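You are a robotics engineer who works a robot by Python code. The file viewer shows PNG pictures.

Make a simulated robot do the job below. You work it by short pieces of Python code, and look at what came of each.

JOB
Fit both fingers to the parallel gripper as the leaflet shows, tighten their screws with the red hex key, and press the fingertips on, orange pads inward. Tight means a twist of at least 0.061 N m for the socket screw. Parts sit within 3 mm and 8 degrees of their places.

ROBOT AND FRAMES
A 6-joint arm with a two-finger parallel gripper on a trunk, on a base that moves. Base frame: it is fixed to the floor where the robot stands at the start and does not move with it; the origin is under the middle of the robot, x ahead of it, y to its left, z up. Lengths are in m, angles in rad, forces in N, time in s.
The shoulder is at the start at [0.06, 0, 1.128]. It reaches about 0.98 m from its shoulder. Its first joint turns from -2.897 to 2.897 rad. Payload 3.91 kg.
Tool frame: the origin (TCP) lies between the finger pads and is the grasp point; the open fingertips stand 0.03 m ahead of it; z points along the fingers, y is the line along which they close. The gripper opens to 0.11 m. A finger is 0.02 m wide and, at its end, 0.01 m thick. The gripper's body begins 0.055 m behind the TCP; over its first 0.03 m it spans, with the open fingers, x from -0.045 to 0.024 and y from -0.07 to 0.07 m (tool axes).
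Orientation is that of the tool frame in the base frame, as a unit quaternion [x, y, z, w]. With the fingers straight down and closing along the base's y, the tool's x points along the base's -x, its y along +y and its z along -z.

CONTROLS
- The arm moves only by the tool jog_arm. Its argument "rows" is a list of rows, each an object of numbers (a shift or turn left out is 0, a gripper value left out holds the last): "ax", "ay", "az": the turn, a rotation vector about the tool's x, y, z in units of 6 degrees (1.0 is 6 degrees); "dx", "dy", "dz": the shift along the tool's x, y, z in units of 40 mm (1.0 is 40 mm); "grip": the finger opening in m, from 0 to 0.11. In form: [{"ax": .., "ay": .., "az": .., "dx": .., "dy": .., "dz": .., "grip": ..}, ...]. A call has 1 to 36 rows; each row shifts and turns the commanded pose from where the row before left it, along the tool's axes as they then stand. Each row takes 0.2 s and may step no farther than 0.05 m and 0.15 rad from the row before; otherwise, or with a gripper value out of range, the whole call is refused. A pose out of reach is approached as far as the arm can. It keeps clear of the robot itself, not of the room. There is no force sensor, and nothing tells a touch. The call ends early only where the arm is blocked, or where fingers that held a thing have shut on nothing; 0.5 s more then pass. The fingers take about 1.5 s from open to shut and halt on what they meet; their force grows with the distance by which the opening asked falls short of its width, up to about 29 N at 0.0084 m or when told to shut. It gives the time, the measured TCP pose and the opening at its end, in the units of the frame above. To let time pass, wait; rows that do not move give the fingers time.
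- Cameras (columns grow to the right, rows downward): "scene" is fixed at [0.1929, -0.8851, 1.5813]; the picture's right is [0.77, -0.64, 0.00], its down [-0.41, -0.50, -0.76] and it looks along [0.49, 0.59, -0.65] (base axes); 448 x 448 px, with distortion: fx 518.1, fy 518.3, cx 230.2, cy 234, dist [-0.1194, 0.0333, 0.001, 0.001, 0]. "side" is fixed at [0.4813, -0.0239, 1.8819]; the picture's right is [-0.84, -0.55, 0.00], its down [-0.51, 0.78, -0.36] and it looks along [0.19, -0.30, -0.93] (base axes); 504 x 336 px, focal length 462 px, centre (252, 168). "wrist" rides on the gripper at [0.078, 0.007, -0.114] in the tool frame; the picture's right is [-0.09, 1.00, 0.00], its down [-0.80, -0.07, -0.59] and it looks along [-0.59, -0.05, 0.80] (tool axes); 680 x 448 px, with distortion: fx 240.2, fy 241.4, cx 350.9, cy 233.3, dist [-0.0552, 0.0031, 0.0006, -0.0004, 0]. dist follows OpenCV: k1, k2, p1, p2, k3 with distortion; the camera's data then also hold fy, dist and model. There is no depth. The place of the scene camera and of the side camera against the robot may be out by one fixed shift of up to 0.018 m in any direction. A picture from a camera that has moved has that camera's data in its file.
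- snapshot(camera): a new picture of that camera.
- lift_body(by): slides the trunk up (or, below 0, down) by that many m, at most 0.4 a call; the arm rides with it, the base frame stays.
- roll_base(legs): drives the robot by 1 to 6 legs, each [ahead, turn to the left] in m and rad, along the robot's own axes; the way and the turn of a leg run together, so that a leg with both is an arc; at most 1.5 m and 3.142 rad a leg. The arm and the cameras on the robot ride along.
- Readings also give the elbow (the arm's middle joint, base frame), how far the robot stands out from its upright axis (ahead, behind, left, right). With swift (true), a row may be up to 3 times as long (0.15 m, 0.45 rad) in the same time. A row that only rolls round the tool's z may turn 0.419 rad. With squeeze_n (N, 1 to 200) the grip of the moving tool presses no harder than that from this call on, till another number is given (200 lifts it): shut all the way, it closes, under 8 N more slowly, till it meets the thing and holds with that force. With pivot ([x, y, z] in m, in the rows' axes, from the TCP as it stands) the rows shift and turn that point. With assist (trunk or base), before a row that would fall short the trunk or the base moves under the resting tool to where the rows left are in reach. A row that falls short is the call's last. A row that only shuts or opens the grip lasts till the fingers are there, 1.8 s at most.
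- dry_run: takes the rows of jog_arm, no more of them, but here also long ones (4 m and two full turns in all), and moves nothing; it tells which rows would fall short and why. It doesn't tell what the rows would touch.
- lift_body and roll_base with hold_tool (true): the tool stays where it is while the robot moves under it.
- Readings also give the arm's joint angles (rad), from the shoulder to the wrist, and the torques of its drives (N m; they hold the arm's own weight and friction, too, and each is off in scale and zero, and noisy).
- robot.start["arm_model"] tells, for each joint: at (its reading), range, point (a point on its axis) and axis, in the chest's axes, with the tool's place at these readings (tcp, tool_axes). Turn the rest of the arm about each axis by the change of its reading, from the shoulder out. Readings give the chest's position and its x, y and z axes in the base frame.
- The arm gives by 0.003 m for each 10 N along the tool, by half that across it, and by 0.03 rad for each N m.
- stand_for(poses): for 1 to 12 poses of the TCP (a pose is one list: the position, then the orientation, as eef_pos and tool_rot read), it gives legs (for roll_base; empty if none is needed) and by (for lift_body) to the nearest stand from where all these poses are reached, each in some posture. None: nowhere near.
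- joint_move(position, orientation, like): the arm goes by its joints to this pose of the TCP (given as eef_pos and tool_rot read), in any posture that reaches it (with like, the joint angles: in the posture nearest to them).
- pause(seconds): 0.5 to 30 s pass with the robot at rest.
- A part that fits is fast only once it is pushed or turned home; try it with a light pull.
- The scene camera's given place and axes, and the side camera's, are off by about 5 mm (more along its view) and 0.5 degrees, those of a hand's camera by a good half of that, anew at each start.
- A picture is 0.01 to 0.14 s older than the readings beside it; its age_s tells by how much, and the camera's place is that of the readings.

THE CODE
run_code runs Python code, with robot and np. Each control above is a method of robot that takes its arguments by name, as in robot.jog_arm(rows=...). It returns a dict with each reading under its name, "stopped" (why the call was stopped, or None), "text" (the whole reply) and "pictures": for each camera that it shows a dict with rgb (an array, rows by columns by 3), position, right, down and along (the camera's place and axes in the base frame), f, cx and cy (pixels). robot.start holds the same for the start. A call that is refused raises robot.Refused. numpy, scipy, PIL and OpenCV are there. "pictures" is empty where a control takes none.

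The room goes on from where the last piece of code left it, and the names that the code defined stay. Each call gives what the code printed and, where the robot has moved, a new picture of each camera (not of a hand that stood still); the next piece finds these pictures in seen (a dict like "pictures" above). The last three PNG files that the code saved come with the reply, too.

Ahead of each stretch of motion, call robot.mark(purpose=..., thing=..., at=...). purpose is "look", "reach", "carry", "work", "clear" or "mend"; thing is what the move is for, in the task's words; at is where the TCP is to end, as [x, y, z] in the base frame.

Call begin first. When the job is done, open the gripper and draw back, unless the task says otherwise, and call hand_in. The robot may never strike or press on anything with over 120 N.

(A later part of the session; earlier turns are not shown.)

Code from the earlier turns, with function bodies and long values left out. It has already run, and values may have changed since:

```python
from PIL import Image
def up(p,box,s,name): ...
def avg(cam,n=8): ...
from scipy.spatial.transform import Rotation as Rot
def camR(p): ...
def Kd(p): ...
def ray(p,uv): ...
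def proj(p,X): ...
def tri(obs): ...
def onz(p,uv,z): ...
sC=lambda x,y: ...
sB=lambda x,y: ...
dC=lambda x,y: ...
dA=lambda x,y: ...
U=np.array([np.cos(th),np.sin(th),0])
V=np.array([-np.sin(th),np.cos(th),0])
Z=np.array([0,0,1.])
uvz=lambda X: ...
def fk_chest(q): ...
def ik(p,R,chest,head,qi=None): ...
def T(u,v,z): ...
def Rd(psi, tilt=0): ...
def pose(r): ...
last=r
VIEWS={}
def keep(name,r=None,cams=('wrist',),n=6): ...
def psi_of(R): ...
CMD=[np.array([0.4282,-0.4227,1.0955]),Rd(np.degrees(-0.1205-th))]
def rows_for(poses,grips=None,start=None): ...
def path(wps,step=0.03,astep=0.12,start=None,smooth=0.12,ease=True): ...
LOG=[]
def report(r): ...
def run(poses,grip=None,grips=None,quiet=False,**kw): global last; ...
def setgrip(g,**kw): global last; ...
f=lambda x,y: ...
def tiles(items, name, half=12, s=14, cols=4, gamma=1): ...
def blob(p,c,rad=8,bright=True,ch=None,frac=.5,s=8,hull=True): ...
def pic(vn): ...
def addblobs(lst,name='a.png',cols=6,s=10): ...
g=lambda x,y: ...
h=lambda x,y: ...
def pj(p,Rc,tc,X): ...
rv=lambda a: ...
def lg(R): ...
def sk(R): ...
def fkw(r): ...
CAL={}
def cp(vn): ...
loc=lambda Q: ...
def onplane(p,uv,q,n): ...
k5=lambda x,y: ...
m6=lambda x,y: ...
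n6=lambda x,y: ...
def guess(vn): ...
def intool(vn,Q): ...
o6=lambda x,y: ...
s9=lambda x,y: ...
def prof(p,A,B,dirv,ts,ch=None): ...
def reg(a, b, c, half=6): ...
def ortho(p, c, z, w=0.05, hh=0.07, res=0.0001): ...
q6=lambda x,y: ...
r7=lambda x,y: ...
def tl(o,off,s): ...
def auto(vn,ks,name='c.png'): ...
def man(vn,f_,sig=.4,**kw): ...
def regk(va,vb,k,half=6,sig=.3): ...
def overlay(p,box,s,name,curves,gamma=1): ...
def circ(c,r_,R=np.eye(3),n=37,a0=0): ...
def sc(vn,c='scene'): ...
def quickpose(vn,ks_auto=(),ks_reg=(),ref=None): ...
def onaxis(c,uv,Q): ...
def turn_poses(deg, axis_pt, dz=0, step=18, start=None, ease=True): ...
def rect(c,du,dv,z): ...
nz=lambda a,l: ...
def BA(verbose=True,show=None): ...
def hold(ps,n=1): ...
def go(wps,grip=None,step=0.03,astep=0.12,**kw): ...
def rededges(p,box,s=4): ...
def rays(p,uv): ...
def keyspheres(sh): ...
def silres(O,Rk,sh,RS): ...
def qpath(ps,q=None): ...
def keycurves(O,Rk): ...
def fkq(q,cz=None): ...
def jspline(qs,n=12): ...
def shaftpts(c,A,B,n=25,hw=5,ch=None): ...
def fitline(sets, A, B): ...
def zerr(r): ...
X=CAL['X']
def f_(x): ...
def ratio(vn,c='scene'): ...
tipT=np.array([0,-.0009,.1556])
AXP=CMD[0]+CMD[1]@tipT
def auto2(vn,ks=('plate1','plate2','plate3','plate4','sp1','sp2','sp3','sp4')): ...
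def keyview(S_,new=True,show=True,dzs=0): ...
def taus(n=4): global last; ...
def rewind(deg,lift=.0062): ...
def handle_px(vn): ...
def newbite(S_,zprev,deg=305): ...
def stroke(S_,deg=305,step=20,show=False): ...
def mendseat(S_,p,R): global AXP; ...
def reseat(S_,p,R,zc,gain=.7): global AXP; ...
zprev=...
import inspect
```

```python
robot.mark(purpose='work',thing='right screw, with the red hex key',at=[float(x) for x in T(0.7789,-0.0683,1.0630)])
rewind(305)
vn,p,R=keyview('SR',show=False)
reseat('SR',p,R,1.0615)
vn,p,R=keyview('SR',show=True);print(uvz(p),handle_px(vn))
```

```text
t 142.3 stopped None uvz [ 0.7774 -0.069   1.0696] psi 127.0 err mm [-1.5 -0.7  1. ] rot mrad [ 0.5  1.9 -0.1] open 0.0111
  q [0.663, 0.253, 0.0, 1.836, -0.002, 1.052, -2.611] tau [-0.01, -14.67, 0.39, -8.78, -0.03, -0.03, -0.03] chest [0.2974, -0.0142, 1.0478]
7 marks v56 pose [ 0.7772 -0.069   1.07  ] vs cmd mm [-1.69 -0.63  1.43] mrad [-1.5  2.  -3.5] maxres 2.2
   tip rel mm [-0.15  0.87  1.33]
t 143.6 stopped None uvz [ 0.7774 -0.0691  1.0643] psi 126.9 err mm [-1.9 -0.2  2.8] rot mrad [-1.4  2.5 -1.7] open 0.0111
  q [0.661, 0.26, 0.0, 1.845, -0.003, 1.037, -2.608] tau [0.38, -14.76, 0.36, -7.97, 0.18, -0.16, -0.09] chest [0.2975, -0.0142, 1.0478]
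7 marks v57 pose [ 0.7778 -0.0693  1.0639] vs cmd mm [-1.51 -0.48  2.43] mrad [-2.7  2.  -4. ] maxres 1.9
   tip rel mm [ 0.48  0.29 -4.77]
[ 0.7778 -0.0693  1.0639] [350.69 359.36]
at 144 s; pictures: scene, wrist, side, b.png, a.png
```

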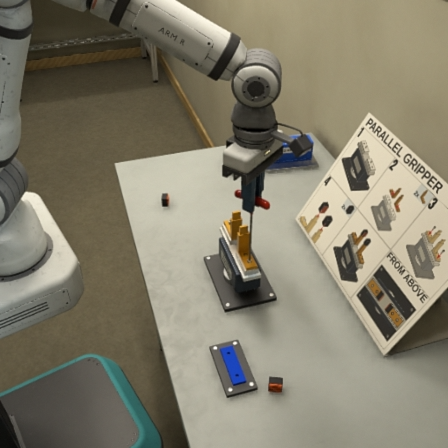

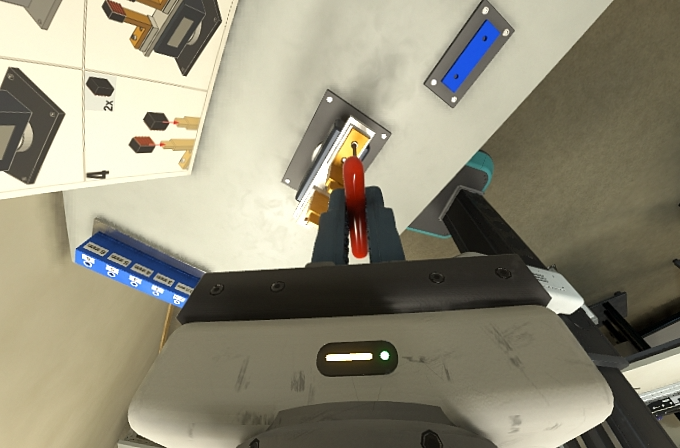

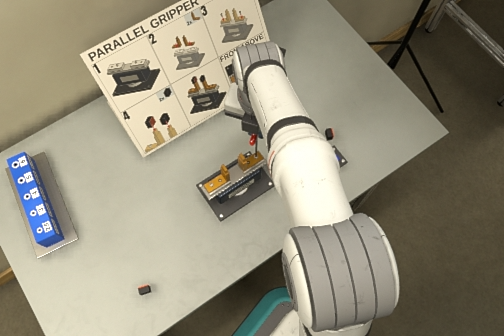

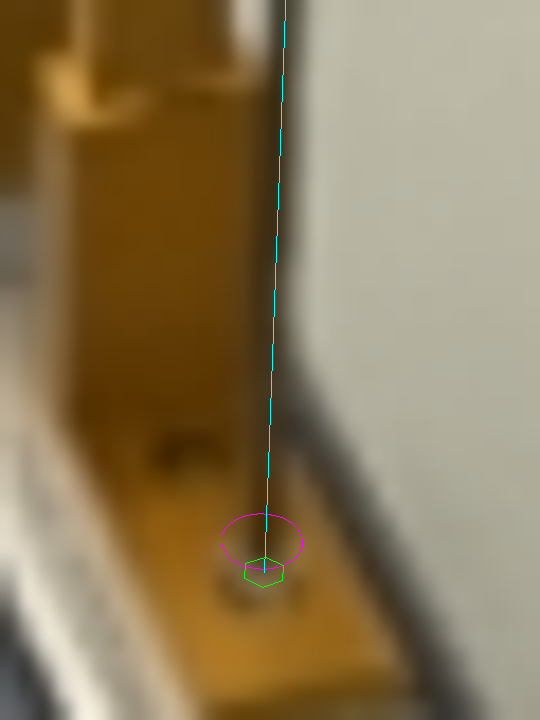

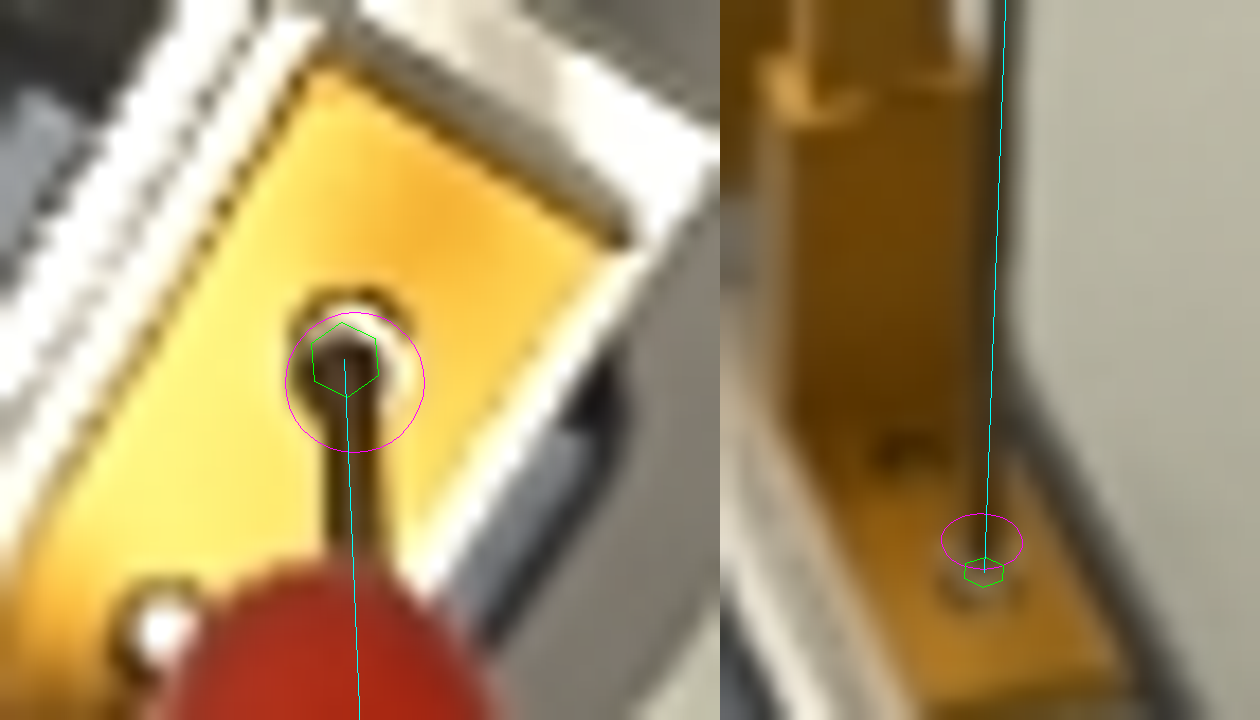

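```python
robot.mark(purpose='work',thing='right screw, with the red hex key',at=[float(x) for x in T(0.7785,-0.069,1.063)])
r=run(hold(turn_poses(140,AXP,dz=-.0008*140/360-.0003,step=18),1),squeeze_n=11)
vn,p,R=keyview('SR',show=False);print(uvz(p),handle_px(vn))
```

```text
t 146.1 stopped None uvz [ 0.7785 -0.0686  1.0638] psi -13.1 err mm [-1.7 -1.2  2.9] rot mrad [-2.  -0.2 -1.3] open 0.0115
  q [0.66, 0.262, 0.0, 1.845, -0.002, 1.033, -0.162] tau [0.79, -14.35, 0.15, -6.96, 0.2, -0.13, -0.04] chest [0.2974, -0.0141, 1.0478]
6 marks v58 pose [ 0.7791 -0.0676  1.0633] vs cmd mm [-1.11 -0.19  2.38] mrad [-2.2  0.3 -2.4] maxres 1.8
   tip rel mm [ 1.14  0.66 -5.42]
[ 0.7791 -0.0676  1.0633] [353.55 360.4 ]
at 146 s; pictures: scene, wrist, side
```

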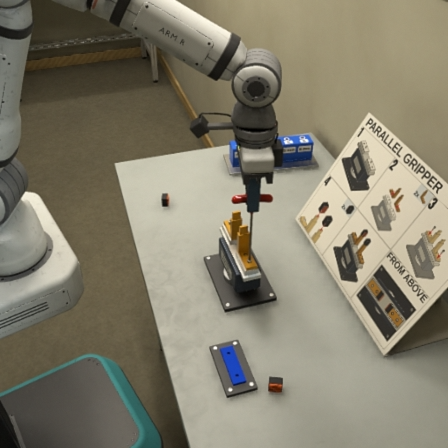

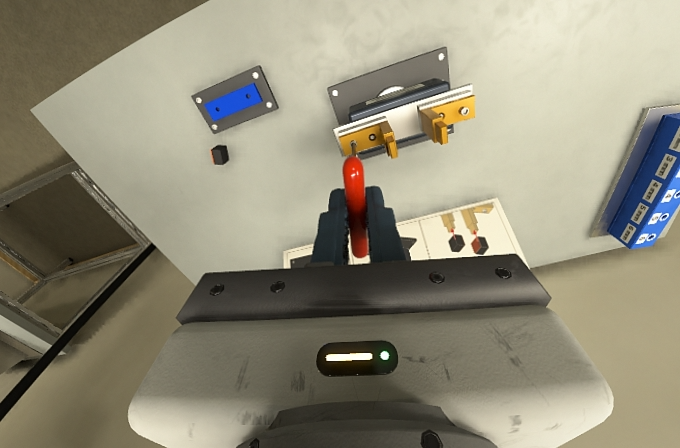

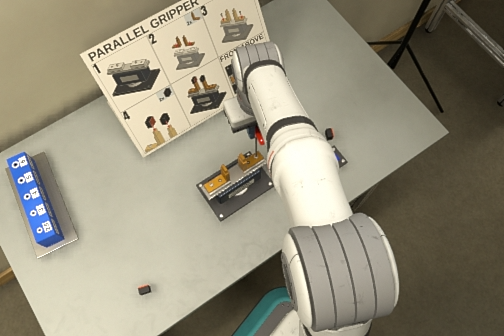

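```python
def feel(total,piece=27.5,open0=0.0115):
    done=0
    while done<total-1:
        d=min(piece,total-done)
        r=run(turn_poses(d,AXP,dz=-.0008*d/360,step=14,ease=False),quiet=True);done+=d
        p,R=pose(r);yaw=Rot.from_matrix(R@CMD[1].T).as_rotvec()[2]*1e3
        print('t',r['time'],'turned',done,'z %.4f'%p[2],'yaw %.1f'%yaw,'open',r['opening'],'tau',r['joint torques'],'j7',r['joint angles'][6],r['stopped'])
        if r['stopped'] or r['opening']>open0+.0005 or r['joint torques'][6]>0.045: return True
    return False
hit=feel(165);print(hit)
vn,p,R=keyview('SR',show=True);print(uvz(p),handle_px(vn))
```

```text
t 146.8 turned 27.5 z 1.0637 yaw 0.4 open 0.0115 tau [-0.53, -13.62, 0.19, -7.21, 0.19, -0.08, -0.03] j7 0.319 None
t 147.6 turned 55.0 z 1.0632 yaw -2.2 open 0.0115 tau [-0.23, -14.32, -0.26, -7.06, 0.19, -0.06, -0.02] j7 0.803 None
t 148.5 turned 82.5 z 1.0625 yaw -0.7 open 0.0115 tau [-0.62, -13.59, -0.07, -7.46, 0.09, 0.06, 0.01] j7 1.272 None
t 149.3 turned 110.0 z 1.0625 yaw 0.1 open 0.0115 tau [-0.46, -14.25, -0.21, -7.83, 0.25, -0.04, -0.04] j7 1.752 None
t 150.2 turned 137.5 z 1.0624 yaw 2.7 open 0.0115 tau [0.15, -14.45, 0.04, -8.52, 0.3, -0.06, -0.02] j7 2.227 None
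t 151.0 turned 165.0 z 1.0623 yaw 2.9 open 0.0115 tau [0.42, -14.66, 0.25, -8.18, 0.05, -0.07, -0.09] j7 2.709 None
False
6 marks v59 pose [ 0.7793 -0.0703  1.0631] vs cmd mm [-0.74 -1.11  2.53] mrad [0.2 1.5 1.9] maxres 1.7
   tip rel mm [ 1.34  0.11 -5.64]
[ 0.7793 -0.0703  1.0631] [352.95 359.3 ]
at 151 s; pictures: scene, wrist, side, b.png, a.png
```

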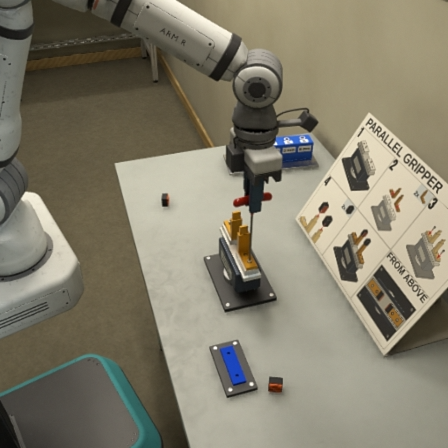

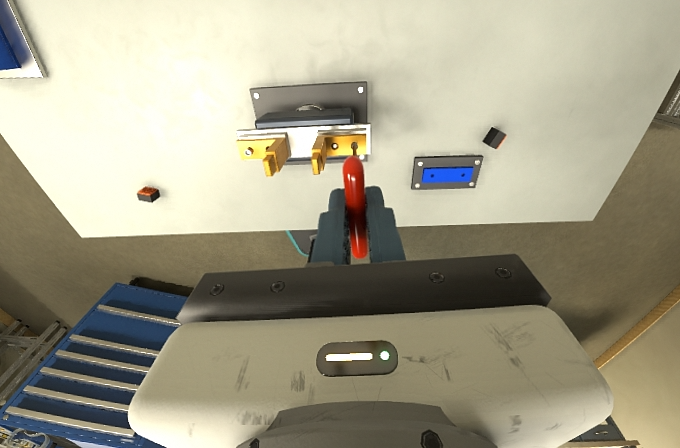

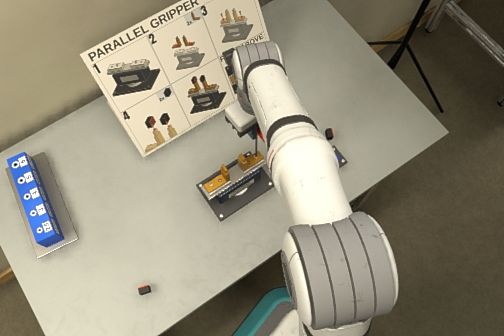

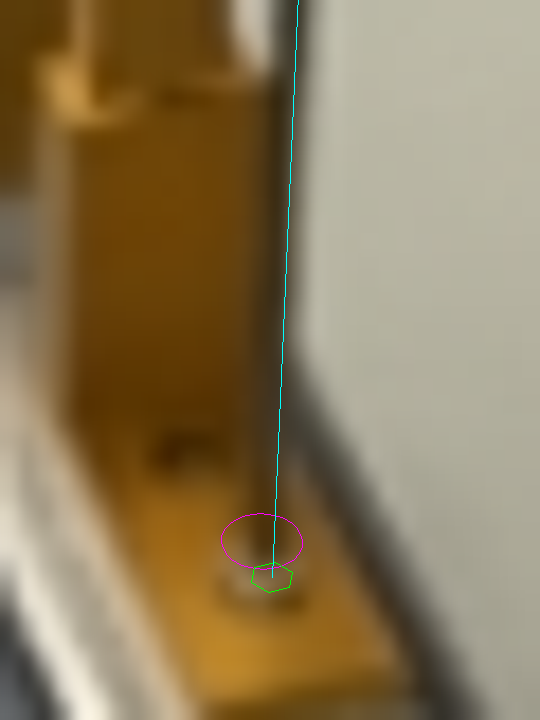

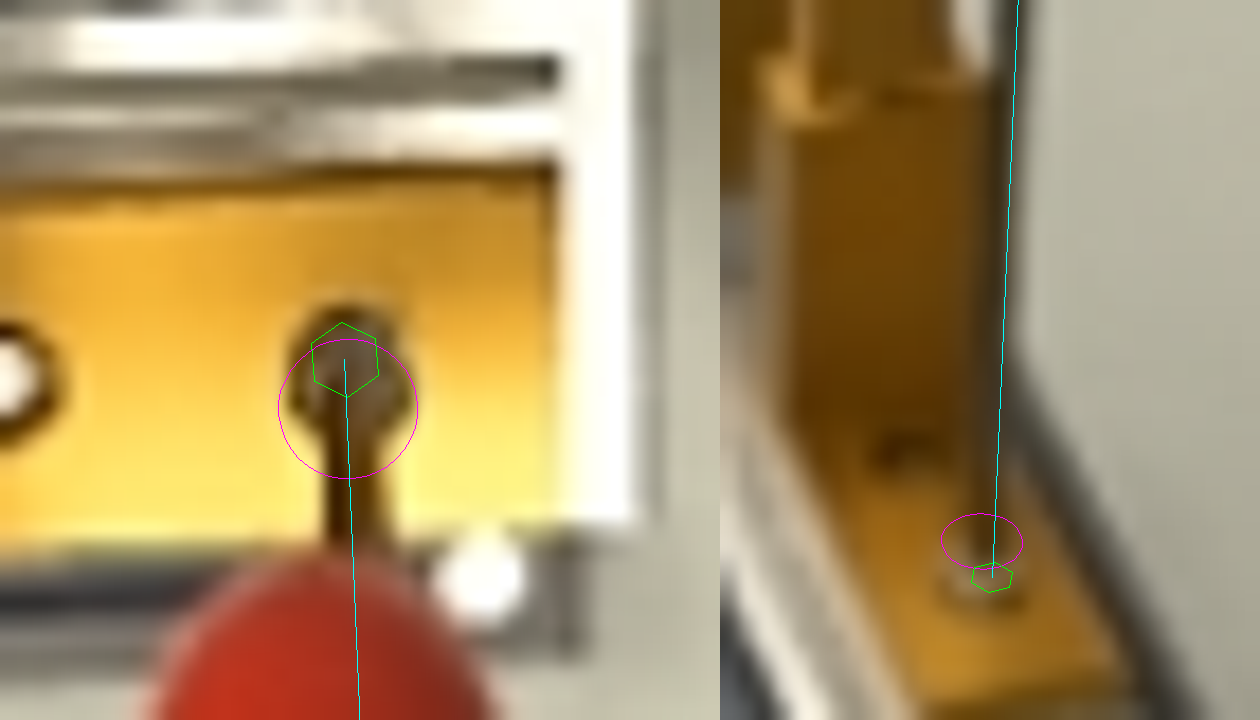

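```python
robot.mark(purpose='work',thing='right screw, with the red hex key',at=[float(x) for x in T(0.7785,-0.069,1.063)])
zc=CMD[0][2];print(zc)
rewind(305,lift=.0072)
vn,p,R=keyview('SR',show=True,dzs=-.0028)
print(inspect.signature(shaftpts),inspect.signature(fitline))
```

```text
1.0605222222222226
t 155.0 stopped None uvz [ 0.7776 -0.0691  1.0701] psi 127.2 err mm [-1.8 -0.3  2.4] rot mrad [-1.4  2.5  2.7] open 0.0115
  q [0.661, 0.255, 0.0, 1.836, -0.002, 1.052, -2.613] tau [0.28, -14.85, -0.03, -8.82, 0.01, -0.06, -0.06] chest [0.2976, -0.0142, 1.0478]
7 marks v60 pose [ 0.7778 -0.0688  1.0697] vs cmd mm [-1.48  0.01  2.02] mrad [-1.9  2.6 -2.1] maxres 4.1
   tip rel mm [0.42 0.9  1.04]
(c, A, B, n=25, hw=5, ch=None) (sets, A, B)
at 155 s; pictures: scene, wrist, side, b.png, a.png
```

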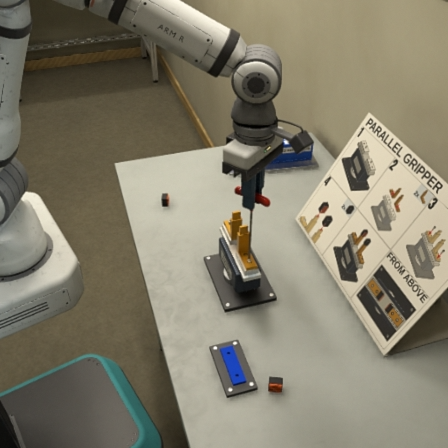

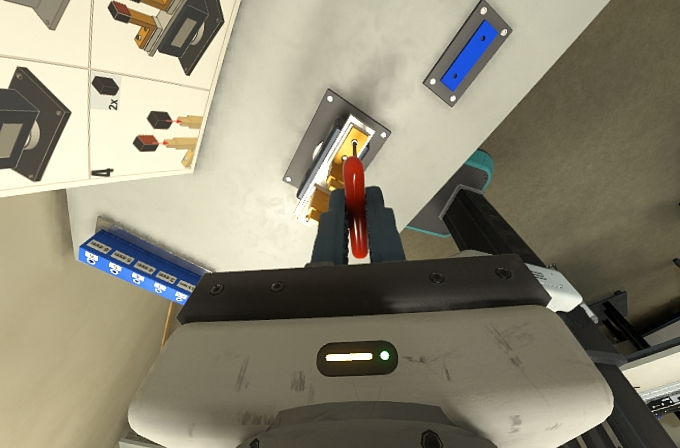

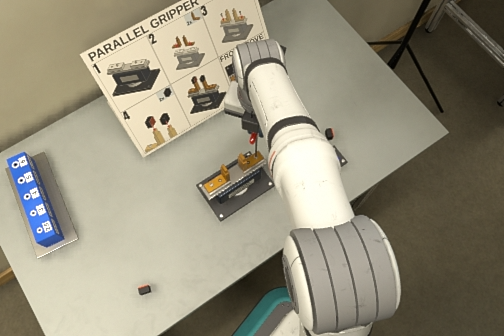

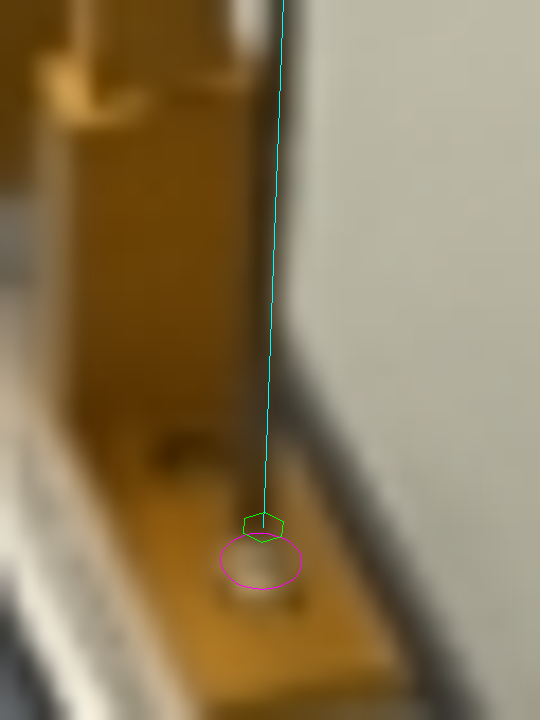

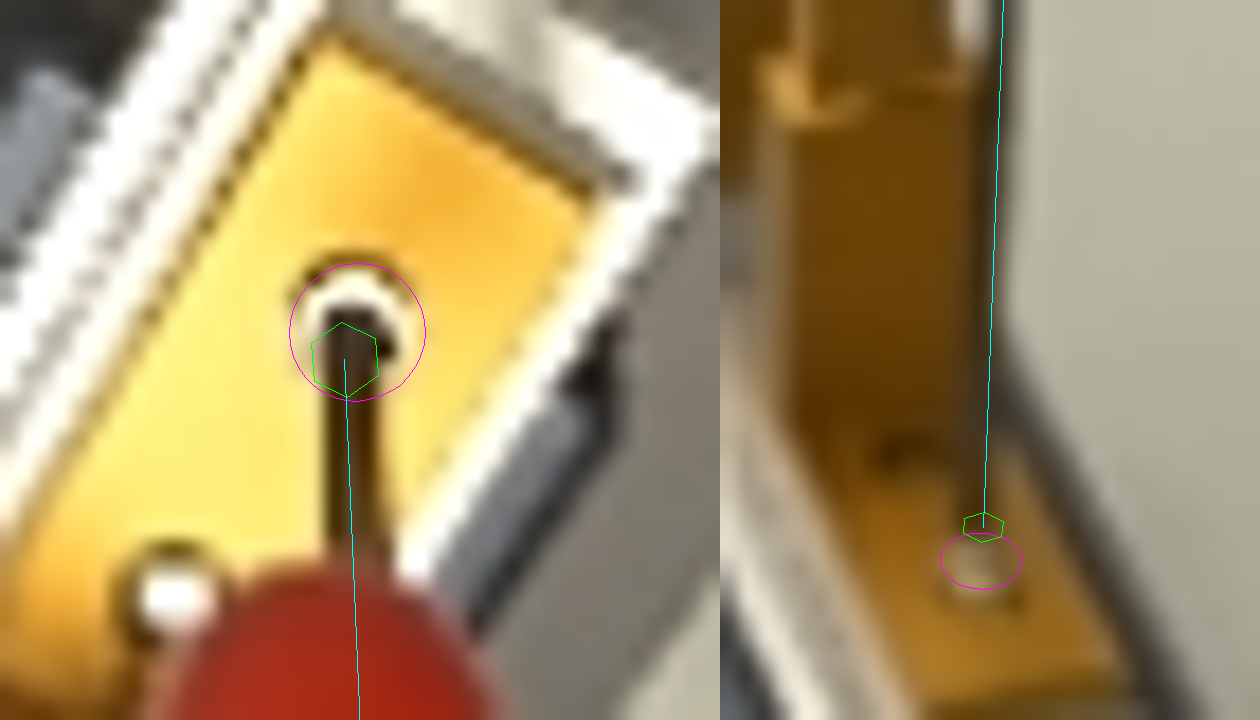

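```python
ims=[]
for vn_ in('v56','v60'):
    p_,R_=quickpose(vn_);t=p_+R_@tipT
    cur=[circ(t,.0023,R_,7),np.array([t,p_+R_@np.array([0,-.0002,.0104])])]
    overlay(sc(vn_),(230,180,275,265),10,'/tmp/c.png',cur);ims.append(Image.open('/tmp/c.png').copy())
o_=Image.new('RGB',(900,850));o_.paste(ims[0],(0,0));o_.paste(ims[1],(450,0));o_.save('a.png')
import os
for f_ in('/tmp/c.png','/tmp/b.png'):
    if os.path.exists(f_): os.remove(f_)
```

```text
v56 pose [ 0.7772 -0.069   1.07  ] vs cmd mm [-1.69 -0.63  1.43] mrad [-1.5  2.  -3.5] maxres 2.2
v60 pose [ 0.7778 -0.0688  1.0697] vs cmd mm [-1.48  0.01  2.02] mrad [-1.9  2.6 -2.1] maxres 4.1
at 155 s; pictures: a.png
```

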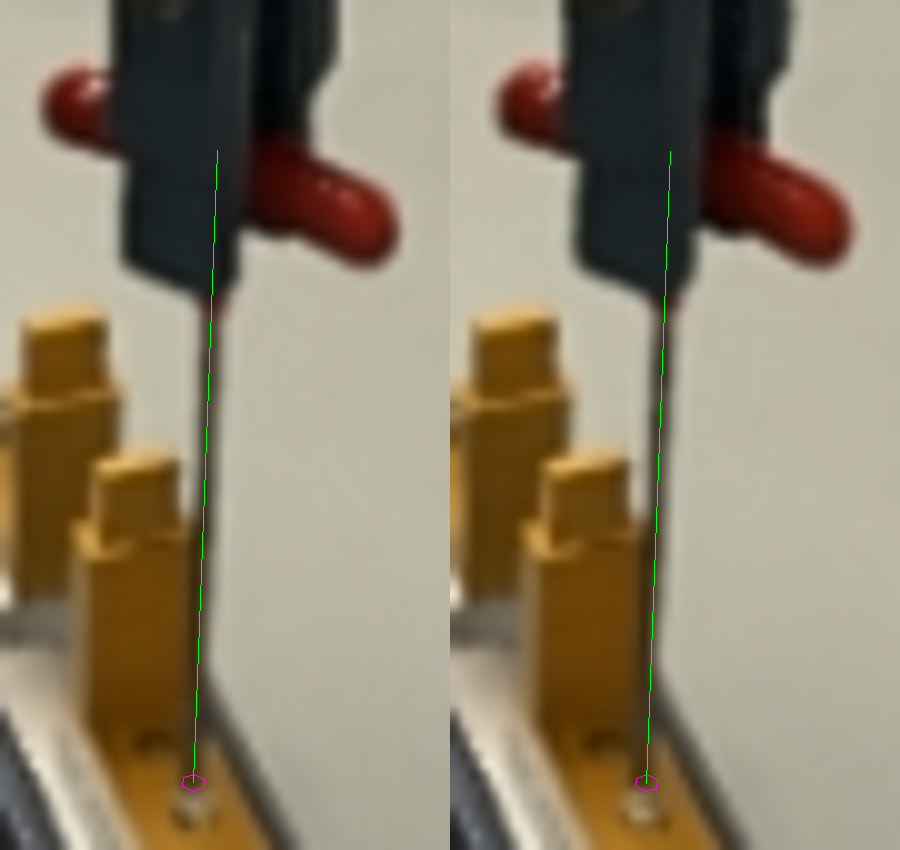

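```python
def shaftoff(vn_,z0=.04,z1=.085,tip=None):
    tip=tipT if tip is None else tip
    p_,R_=CAL['tool'][vn_];a0=np.array([0,-.0002,.0104]);f=lambda z:p_+R_@(a0+(tip-a0)*(z-a0[2])/(tip[2]-a0[2]))
    A,B=f(z0),f(z1);out=[]
    for c in(sc(vn_),):
        s_=shaftpts(c,A,B,n=25,hw=3.2);ab=proj(c,np.array([A,B]));d=ab[1]-ab[0];d/=np.linalg.norm(d);nn=np.array([d[1],-d[0]])
        e=(s_[:,:2]-ab[0])@nn;dist=np.linalg.norm(A-c['position'])/c['f']*1e3
        out.append((np.round(np.median(e[:12])*dist,2),np.round(np.median(e[12:])*dist,2),np.round(np.median(s_[:,2]),2)))
    return out
for vn_ in ['v%d'%i for i in range(44,61)]:
    if vn_ in CAL['tool'] and 'scene' in VIEWS[vn_]:
        p_,R_=CAL['tool'][vn_]
        print(vn_,'psi %.0f'%psi_of(R_),'z %.4f'%p_[2],np.round(uvz(p_+R_@tipT-X['SR'])*1e3,2),shaftoff(vn_,.04,.075))
```

```text
v44 psi 182 z 1.0656 [ 0.71 -0.68 -3.08] [(np.float64(-0.44), np.float64(-0.56), np.float64(2.17))]
v45 psi 182 z 1.0656 [ 0.32 -0.24 -3.12] [(np.float64(-0.16), np.float64(-0.26), np.float64(2.2))]
v46 psi 127 z 1.0699 [-0.02 -0.68  1.18] [(np.float64(0.01), np.float64(-0.01), np.float64(2.25))]
v47 psi 127 z 1.0658 [-0.09  0.07 -2.93] [(np.float64(0.24), np.float64(0.42), np.float64(2.3))]
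v48 psi 181 z 1.0650 [ 0.08 -0.08 -3.71] [(np.float64(0.09), np.float64(0.02), np.float64(2.22))]
v49 psi 127 z 1.0701 [ 0.37 -0.16  1.43] [(np.float64(0.09), np.float64(0.03), np.float64(2.2))]
v50 psi 127 z 1.0677 [-0.64 -0.63 -0.96] [(np.float64(0.2), np.float64(0.35), np.float64(2.17))]
v51 psi 127 z 1.0649 [ 0.27  0.21 -3.79] [(np.float64(-0.08), np.float64(0.1), np.float64(2.3))]
v52 psi 182 z 1.0643 [ 0.07  0.05 -4.36] [(np.float64(0.32), np.float64(0.14), np.float64(2.22))]
v53 psi 127 z 1.0704 [0.08 0.06 1.73] [(np.float64(-0.09), np.float64(-0.05), np.float64(2.29))]
v54 psi 127 z 1.0643 [ 0.29  0.33 -4.36] [(np.float64(-0.05), np.float64(0.05), np.float64(2.28))]
v55 psi 182 z 1.0640 [ 0.52  0.59 -4.74] [(np.float64(-0.2), np.float64(-0.21), np.float64(2.15))]
v56 psi 127 z 1.0700 [-0.15  0.87  1.33] [(np.float64(0.08), np.float64(0.22), np.float64(2.3))]
v57 psi 127 z 1.0639 [ 0.48  0.29 -4.77] [(np.float64(-0.05), np.float64(-0.01), np.float64(2.26))]
v58 psi -13 z 1.0633 [ 1.14  0.66 -5.42] [(np.float64(0.01), np.float64(-0.29), np.float64(2.27))]
v59 psi 182 z 1.0631 [ 1.34  0.11 -5.64] [(np.float64(-0.36), np.float64(-0.47), np.float64(2.19))]
v60 psi 127 z 1.0697 [0.42 0.9  1.04] [(np.float64(-0.08), np.float64(-0.1), np.float64(2.28))]
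at 155 s; pictures: none, as the robot has not moved
```

```python
p,R=CAL['tool']['v60']
reseat('SR',p-R[:,0]*.0002,R,1.0592)
vn,p,R=keyview('SR',show=False);print(uvz(p),handle_px(vn))
```

```text
t 156.3 stopped None uvz [ 0.7784 -0.07    1.0621] psi 126.9 err mm [-1.  -0.4  2.9] rot mrad [ 0.5  1.9 -1.7] open 0.0115
  q [0.665, 0.264, 0.0, 1.843, -0.002, 1.035, -2.613] tau [0.32, -13.37, -0.03, -6.97, 0.06, 0.0, -0.05] chest [0.2973, -0.0141, 1.0479]
5 marks v61 pose [ 0.7784 -0.0705  1.0627] vs cmd mm [-1.11 -0.96  3.5 ] mrad [-0.8  1.5 -1.6] maxres 1.3
   tip rel mm [ 1.1  -0.57 -5.99]
[ 0.7784 -0.0705  1.0627] [350.66 359.3 ]
at 156 s; pictures: scene, wrist, side
```

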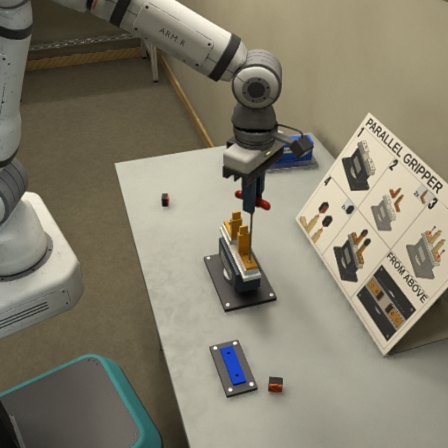

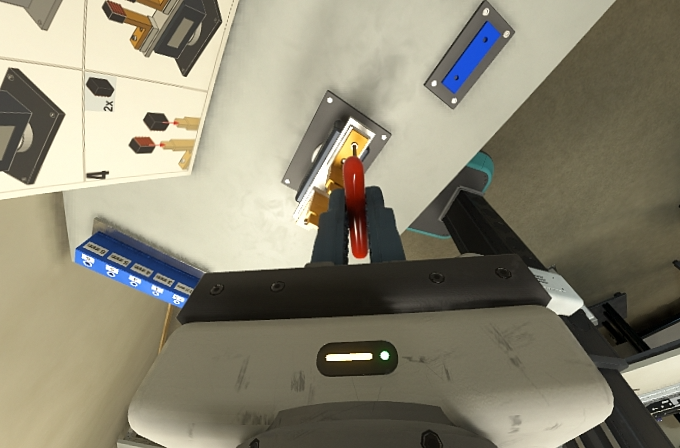

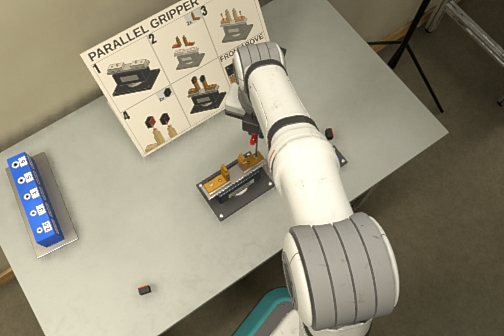

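```python
def feel(total,piece=27.5,open0=0.0115,shift=None):
    global AXP
    done=0
    while done<total-1:
        d=min(piece,total-done);ps=turn_poses(d,AXP,dz=-.0008*d/360,step=14 if shift is None else 8,ease=False)
        if shift is not None:
            ps=[(p_+shift*(i+1)/len(ps),R_) for i,(p_,R_) in enumerate(ps)];AXP=AXP+shift;shift=None
        r=run(ps,quiet=True);done+=d
        p,R=pose(r);yaw=Rot.from_matrix(R@CMD[1].T).as_rotvec()[2]*1e3
        print('t',r['time'],'turned',done,'z %.4f'%p[2],'yaw %.1f'%yaw,'open',r['opening'],'tau',r['joint torques'],'j7',r['joint angles'][6],r['stopped'])
        if r['stopped'] or r['opening']>open0+.0004 or r['joint torques'][6]>0.045: return True
    return False
robot.mark(purpose='work',thing='right screw, with the red hex key',at=[float(x) for x in T(0.7780,-0.0695,1.0625)])
hit=feel(305,piece=25.5,shift=-U*.0007+V*.0003);print(hit)
vn,p,R=keyview('SR',show=True,dzs=-.0033);print(uvz(p),handle_px(vn))
```

```text
t 157.5 turned 25.5 z 1.0629 yaw 4.2 open 0.0115 tau [-0.4, -12.56, -0.19, -6.95, 0.08, 0.14, -0.07] j7 -2.173 None
t 158.2 turned 51.0 z 1.0628 yaw 3.5 open 0.0115 tau [-0.6, -12.47, 0.18, -6.44, 0.09, -0.07, -0.07] j7 -1.726 None
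t 159.0 turned 76.5 z 1.0625 yaw 3.3 open 0.0115 tau [-0.33, -12.39, 0.32, -7.17, 0.15, -0.07, 0.0] j7 -1.281 None
t 159.8 turned 102.0 z 1.0625 yaw 1.1 open 0.0115 tau [-0.42, -13.7, 0.05, -6.97, 0.2, -0.22, -0.06] j7 -0.834 None
t 160.6 turned 127.5 z 1.0633 yaw 5.7 open 0.0115 tau [-0.42, -13.07, 0.25, -7.28, 0.18, -0.01, -0.04] j7 -0.389 None
t 161.4 turned 153.0 z 1.0633 yaw 0.7 open 0.0115 tau [0.1, -13.76, 0.55, -7.53, 0.15, -0.07, 0.02] j7 0.063 None
t 162.2 turned 178.5 z 1.0620 yaw 6.5 open 0.0115 tau [0.75, -14.42, 0.05, -6.8, 0.36, -0.02, 0.11] j7 0.504 None
True
7 marks v62 pose [ 0.7787 -0.0681  1.0627] vs cmd mm [-1.49  0.06  3.85] mrad [-5.4 -1.3  9.1] maxres 4.4
   tip rel mm [ 0.47  0.03 -6.03]
[ 0.7787 -0.0681  1.0627] [353.3  359.37]
at 162 s; pictures: scene, wrist, side, b.png, a.png
```

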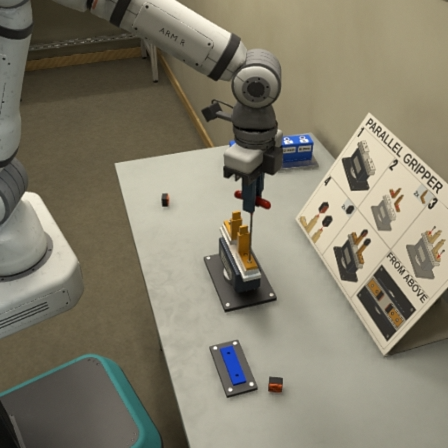

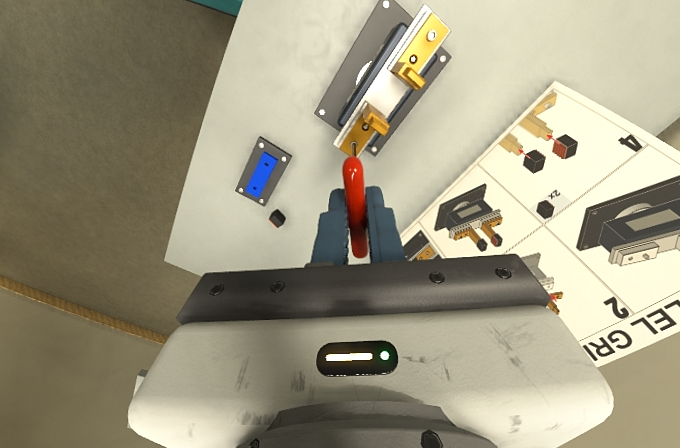

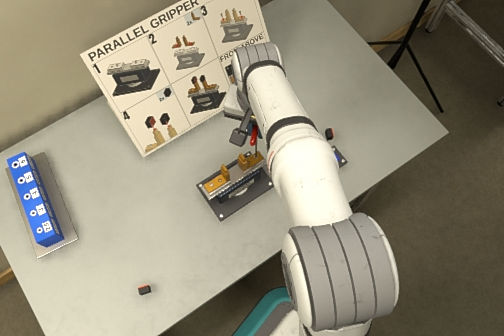

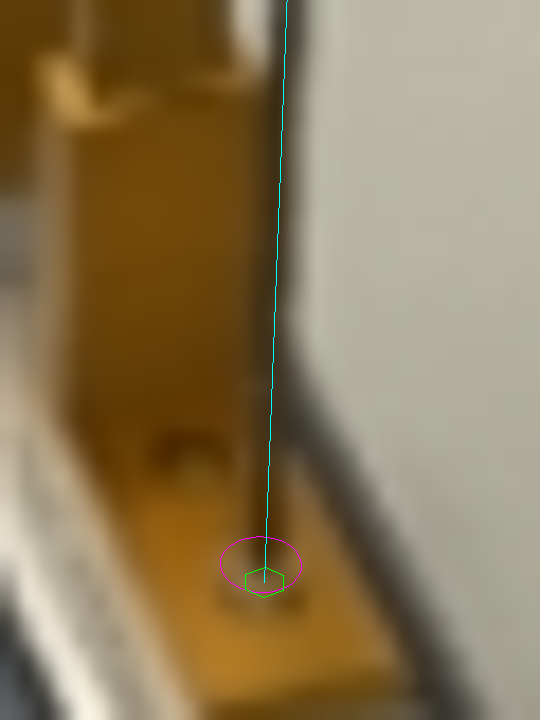

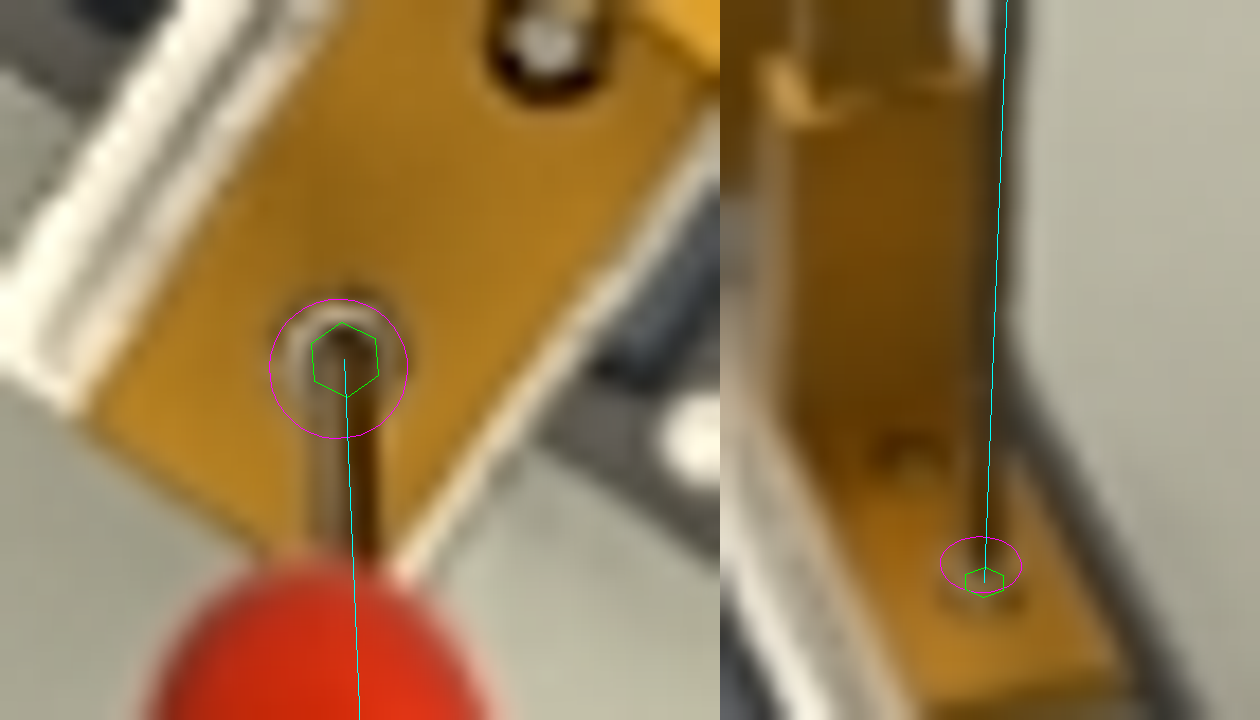

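```python
t_=taus(5);print(t_[:,6],t_.mean(0),last['opening'],last['joint angles'])
z0=[r['joint torques'][6] for p_,R_,r in LOG if 99<r['time']<160.7];print(np.mean(z0),np.std(z0),len(z0))
```

```text
[0.02 0.04 0.   0.   0.  ] [  0.036 -13.91    0.07   -7.06    0.18   -0.026   0.012] 0.0115 [0.66, 0.26, 0.0, 1.85, -0.005, 1.028, 0.508]
-0.045483870967741945 0.04383537455565954 31
at 165 s; pictures: scene, wrist, side
```

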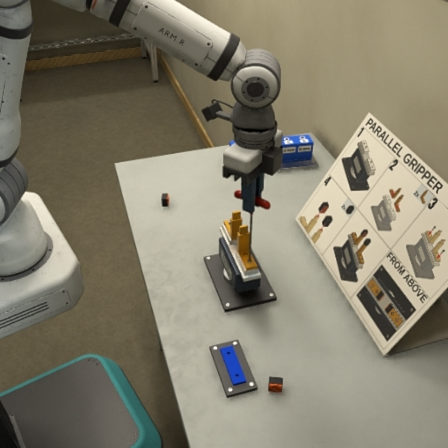

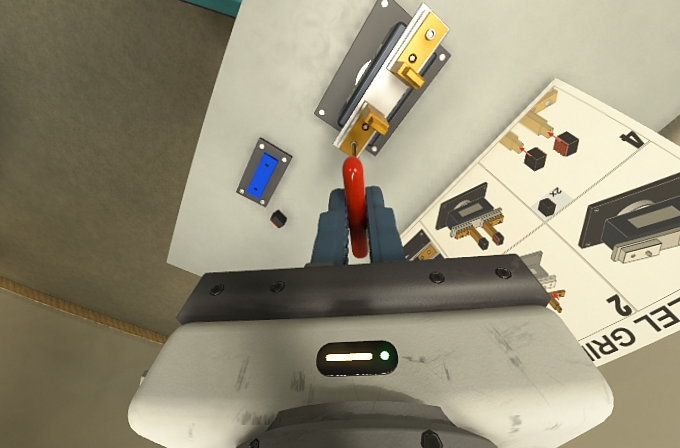

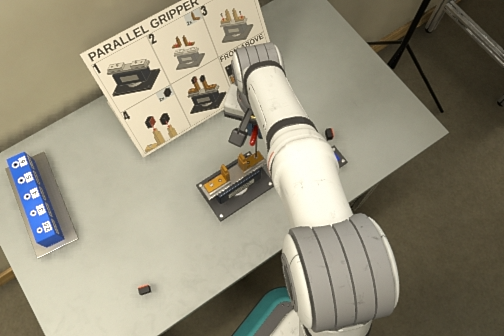

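```python
def nip(d,n=3):
    r=run(turn_poses(d,AXP,step=6,ease=False),quiet=True)
    t_=np.r_[[r['joint torques']],taus(n)];p,R=pose(last)
    print('t',last['time'],'tau7',t_[:,6],'load %.3f'%(t_[:,6].mean()+.045),'open',last['opening'],'j7',last['joint angles'][6],'yaw %.1f'%(Rot.from_matrix(R@CMD[1].T).as_rotvec()[2]*1e3),'tau2 %.1f'%t_[:,1].mean())
    return t_[:,6].mean()+.045
robot.mark(purpose='work',thing='right screw, with the red hex key',at=[float(x) for x in T(0.7780,-0.0685,1.0625)])
nip(12)
vn,p,R=keyview('SR',show=False);print(uvz(p),handle_px(vn))
```

```text
t 167.0 tau7 [0.21 0.21 0.07 0.15] load 0.205 open 0.0116 j7 0.71 yaw 5.6 tau2 -13.5
7 marks v63 pose [ 0.7791 -0.0689  1.0623] vs cmd mm [-1.19 -0.64  3.54] mrad [-0.4  2.2  3.7] maxres 1.3
   tip rel mm [ 0.21  0.12 -6.35]
[ 0.7791 -0.0689  1.0623] [352.64 359.42]
at 167 s; pictures: scene, wrist, side
```

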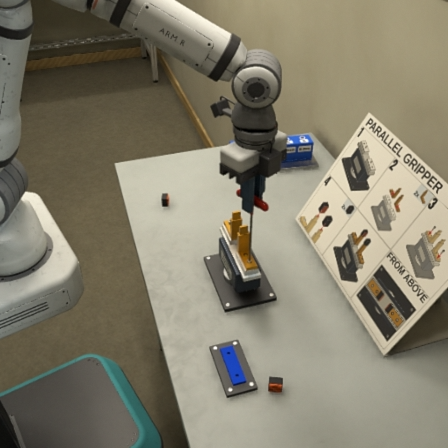

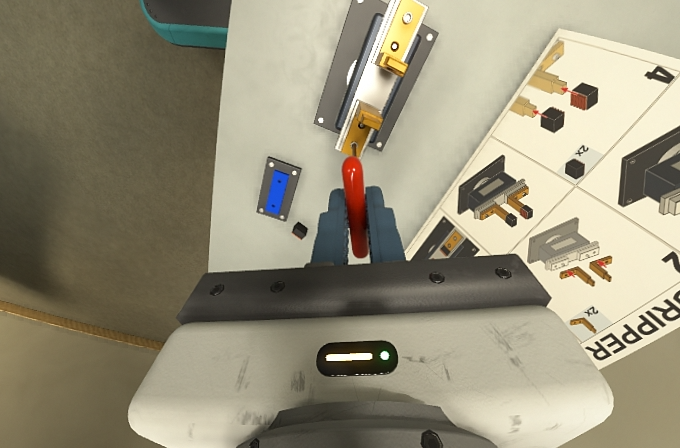

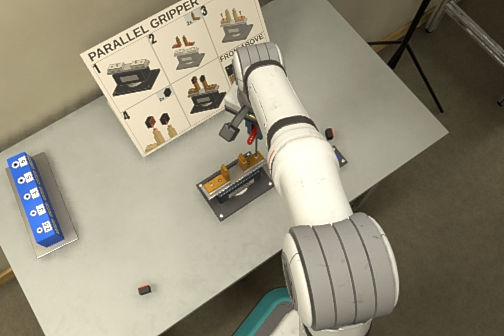

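```python
CMD[0]=CMD[0]+Z*.003   # re-base my record of the aim
R1=Rd(100);P1=X['SL']-R1@tipT+U*.0013+V*.0004+Z*.0045
robot.mark(purpose='carry',thing='red hex key, to the left screw',at=[float(x) for x in P1])
ps=turn_poses(-2.5,AXP,dz=.002,step=30,ease=False);ps+=turn_poses(-.5,AXP,dz=.006,step=30,start=ps[-1],ease=False)
p0,R0=ps[-1];psi0=psi_of(R0);print(psi0,uvz(p0))
def arc(p0,psi0,p1,psi1,ztop,n,lead=.27):
    out=[]
    sm=lambda x:(lambda y:y*y*(3-2*y))(np.clip(x,0,1))
    for i in range(1,n+1):
        s=i/n;h=sm((s-lead*.75)/(1-1.5*lead));q=p0+(p1-p0)*h
        q[2]=p0[2]+(ztop-p0[2])*sm((s+.03)/(lead+.06)) if s<.5 else p1[2]+(ztop-p1[2])*sm((1-s)/(lead+.05))
        e=np.clip(s/.93,0,1);k=.12;a=(e*e/(2*k) if e<k else (1-k-(1-e)**2/(2*k) if e>1-k else e-k/2))/(1-k)
        out.append((q,Rd(psi0+(psi1-psi0)*a)))
    return out
ps2=arc(p0,psi0,P1,100,1.138,25)
prev=(p0,R0)
for p_,R_ in ps2:
    print(uvz(p_+R_@tipT),'%.0f'%psi_of(R_),'%.3f %.3f'%(np.linalg.norm(p_-prev[0]),Rot.from_matrix(prev[1].T@R_).magnitude()));prev=(p_,R_)
print(np.round(qpath(ps+ps2)[[0,8,14,20,-1]],2))
```

```text
-60.49999999999985 [ 0.7803 -0.0682  1.0698]
[ 0.7795 -0.0687  0.9212] -59 0.008 0.025
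[ 0.7795 -0.0688  0.931 ] -55 0.010 0.074
[ 0.7796 -0.0688  0.9428] -48 0.012 0.122
[ 0.7797 -0.0689  0.9551] -40 0.012 0.137
[ 0.7798 -0.069   0.9665] -32 0.011 0.137
[ 0.7799 -0.0677  0.9756] -24 0.009 0.137
[ 0.7799 -0.0636  0.9808] -17 0.007 0.137
[ 0.78   -0.0571  0.9815] -9 0.007 0.137
[ 0.78   -0.0486  0.9815] -1 0.008 0.137
[ 0.78   -0.0385  0.9815] 7 0.010 0.137
[ 0.78   -0.0274  0.9815] 15 0.011 0.137
[ 0.78   -0.0156  0.9815] 23 0.012 0.137
[ 0.78   -0.0036  0.9815] 31 0.012 0.137
[0.78   0.0082 0.9815] 38 0.012 0.137
[0.7799 0.0194 0.9815] 46 0.011 0.137
[0.7799 0.0295 0.9815] 54 0.010 0.137
[0.7799 0.0381 0.9815] 62 0.008 0.137
[0.7799 0.0448 0.9787] 70 0.007 0.137
[0.7799 0.049  0.9714] 78 0.008 0.137
[0.7799 0.0505 0.9611] 85 0.010 0.137
[0.7799 0.0506 0.9492] 93 0.012 0.130
[0.7799 0.0507 0.9374] 98 0.012 0.086
[0.7798 0.0507 0.927 ] 100 0.010 0.037
[0.7798 0.0507 0.9197] 100 0.007 0.002
[0.7798 0.0507 0.9169] 100 0.003 0.000
[[ 0.66  0.26  0.    1.84 -0.    1.04  0.67  0.  ]
 [ 0.65  0.2   0.    1.72 -0.    1.22 -0.09  0.  ]
 [ 0.53  0.15  0.    1.78 -0.    1.21 -0.79  0.  ]
 [ 0.42  0.13  0.    1.83 -0.    1.18 -1.5   0.  ]
 [ 0.41  0.18  0.    1.93 -0.    1.03 -1.89  0.  ]]
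at 167 s; pictures: none, as the robot has not moved
```

```python
run(hold(ps+ps2,1),squeeze_n=200)
vn,p,R=keyview('SL',show=True);print(uvz(p),handle_px(vn),shaftoff(vn,.04,.075))
```

```text
t 172.8 stopped None uvz [0.7773 0.0506 1.072 ] psi 100.0 err mm [-1.6 -0.  -1.4] rot mrad [-2.5  3.7  0.4] open 0.0109
  q [0.412, 0.176, 0.0, 1.932, -0.002, 1.035, -1.888] tau [-0.08, -13.2, 0.05, -8.79, -0.05, -0.07, 0.03] chest [0.2976, -0.0142, 1.0478]
3 marks v64 pose [0.7772 0.0502 1.0727] vs cmd mm [-1.73 -0.44 -0.75] mrad [-2.   2.6 -2.1] maxres 1.8
   tip rel mm [-0.84 -0.35  3.74]
[0.7772 0.0502 1.0727] [353.29 360.  ] [(np.float64(0.18), np.float64(0.15), np.float64(2.11))]
at 173 s; pictures: scene, wrist, side, b.png, a.png
```

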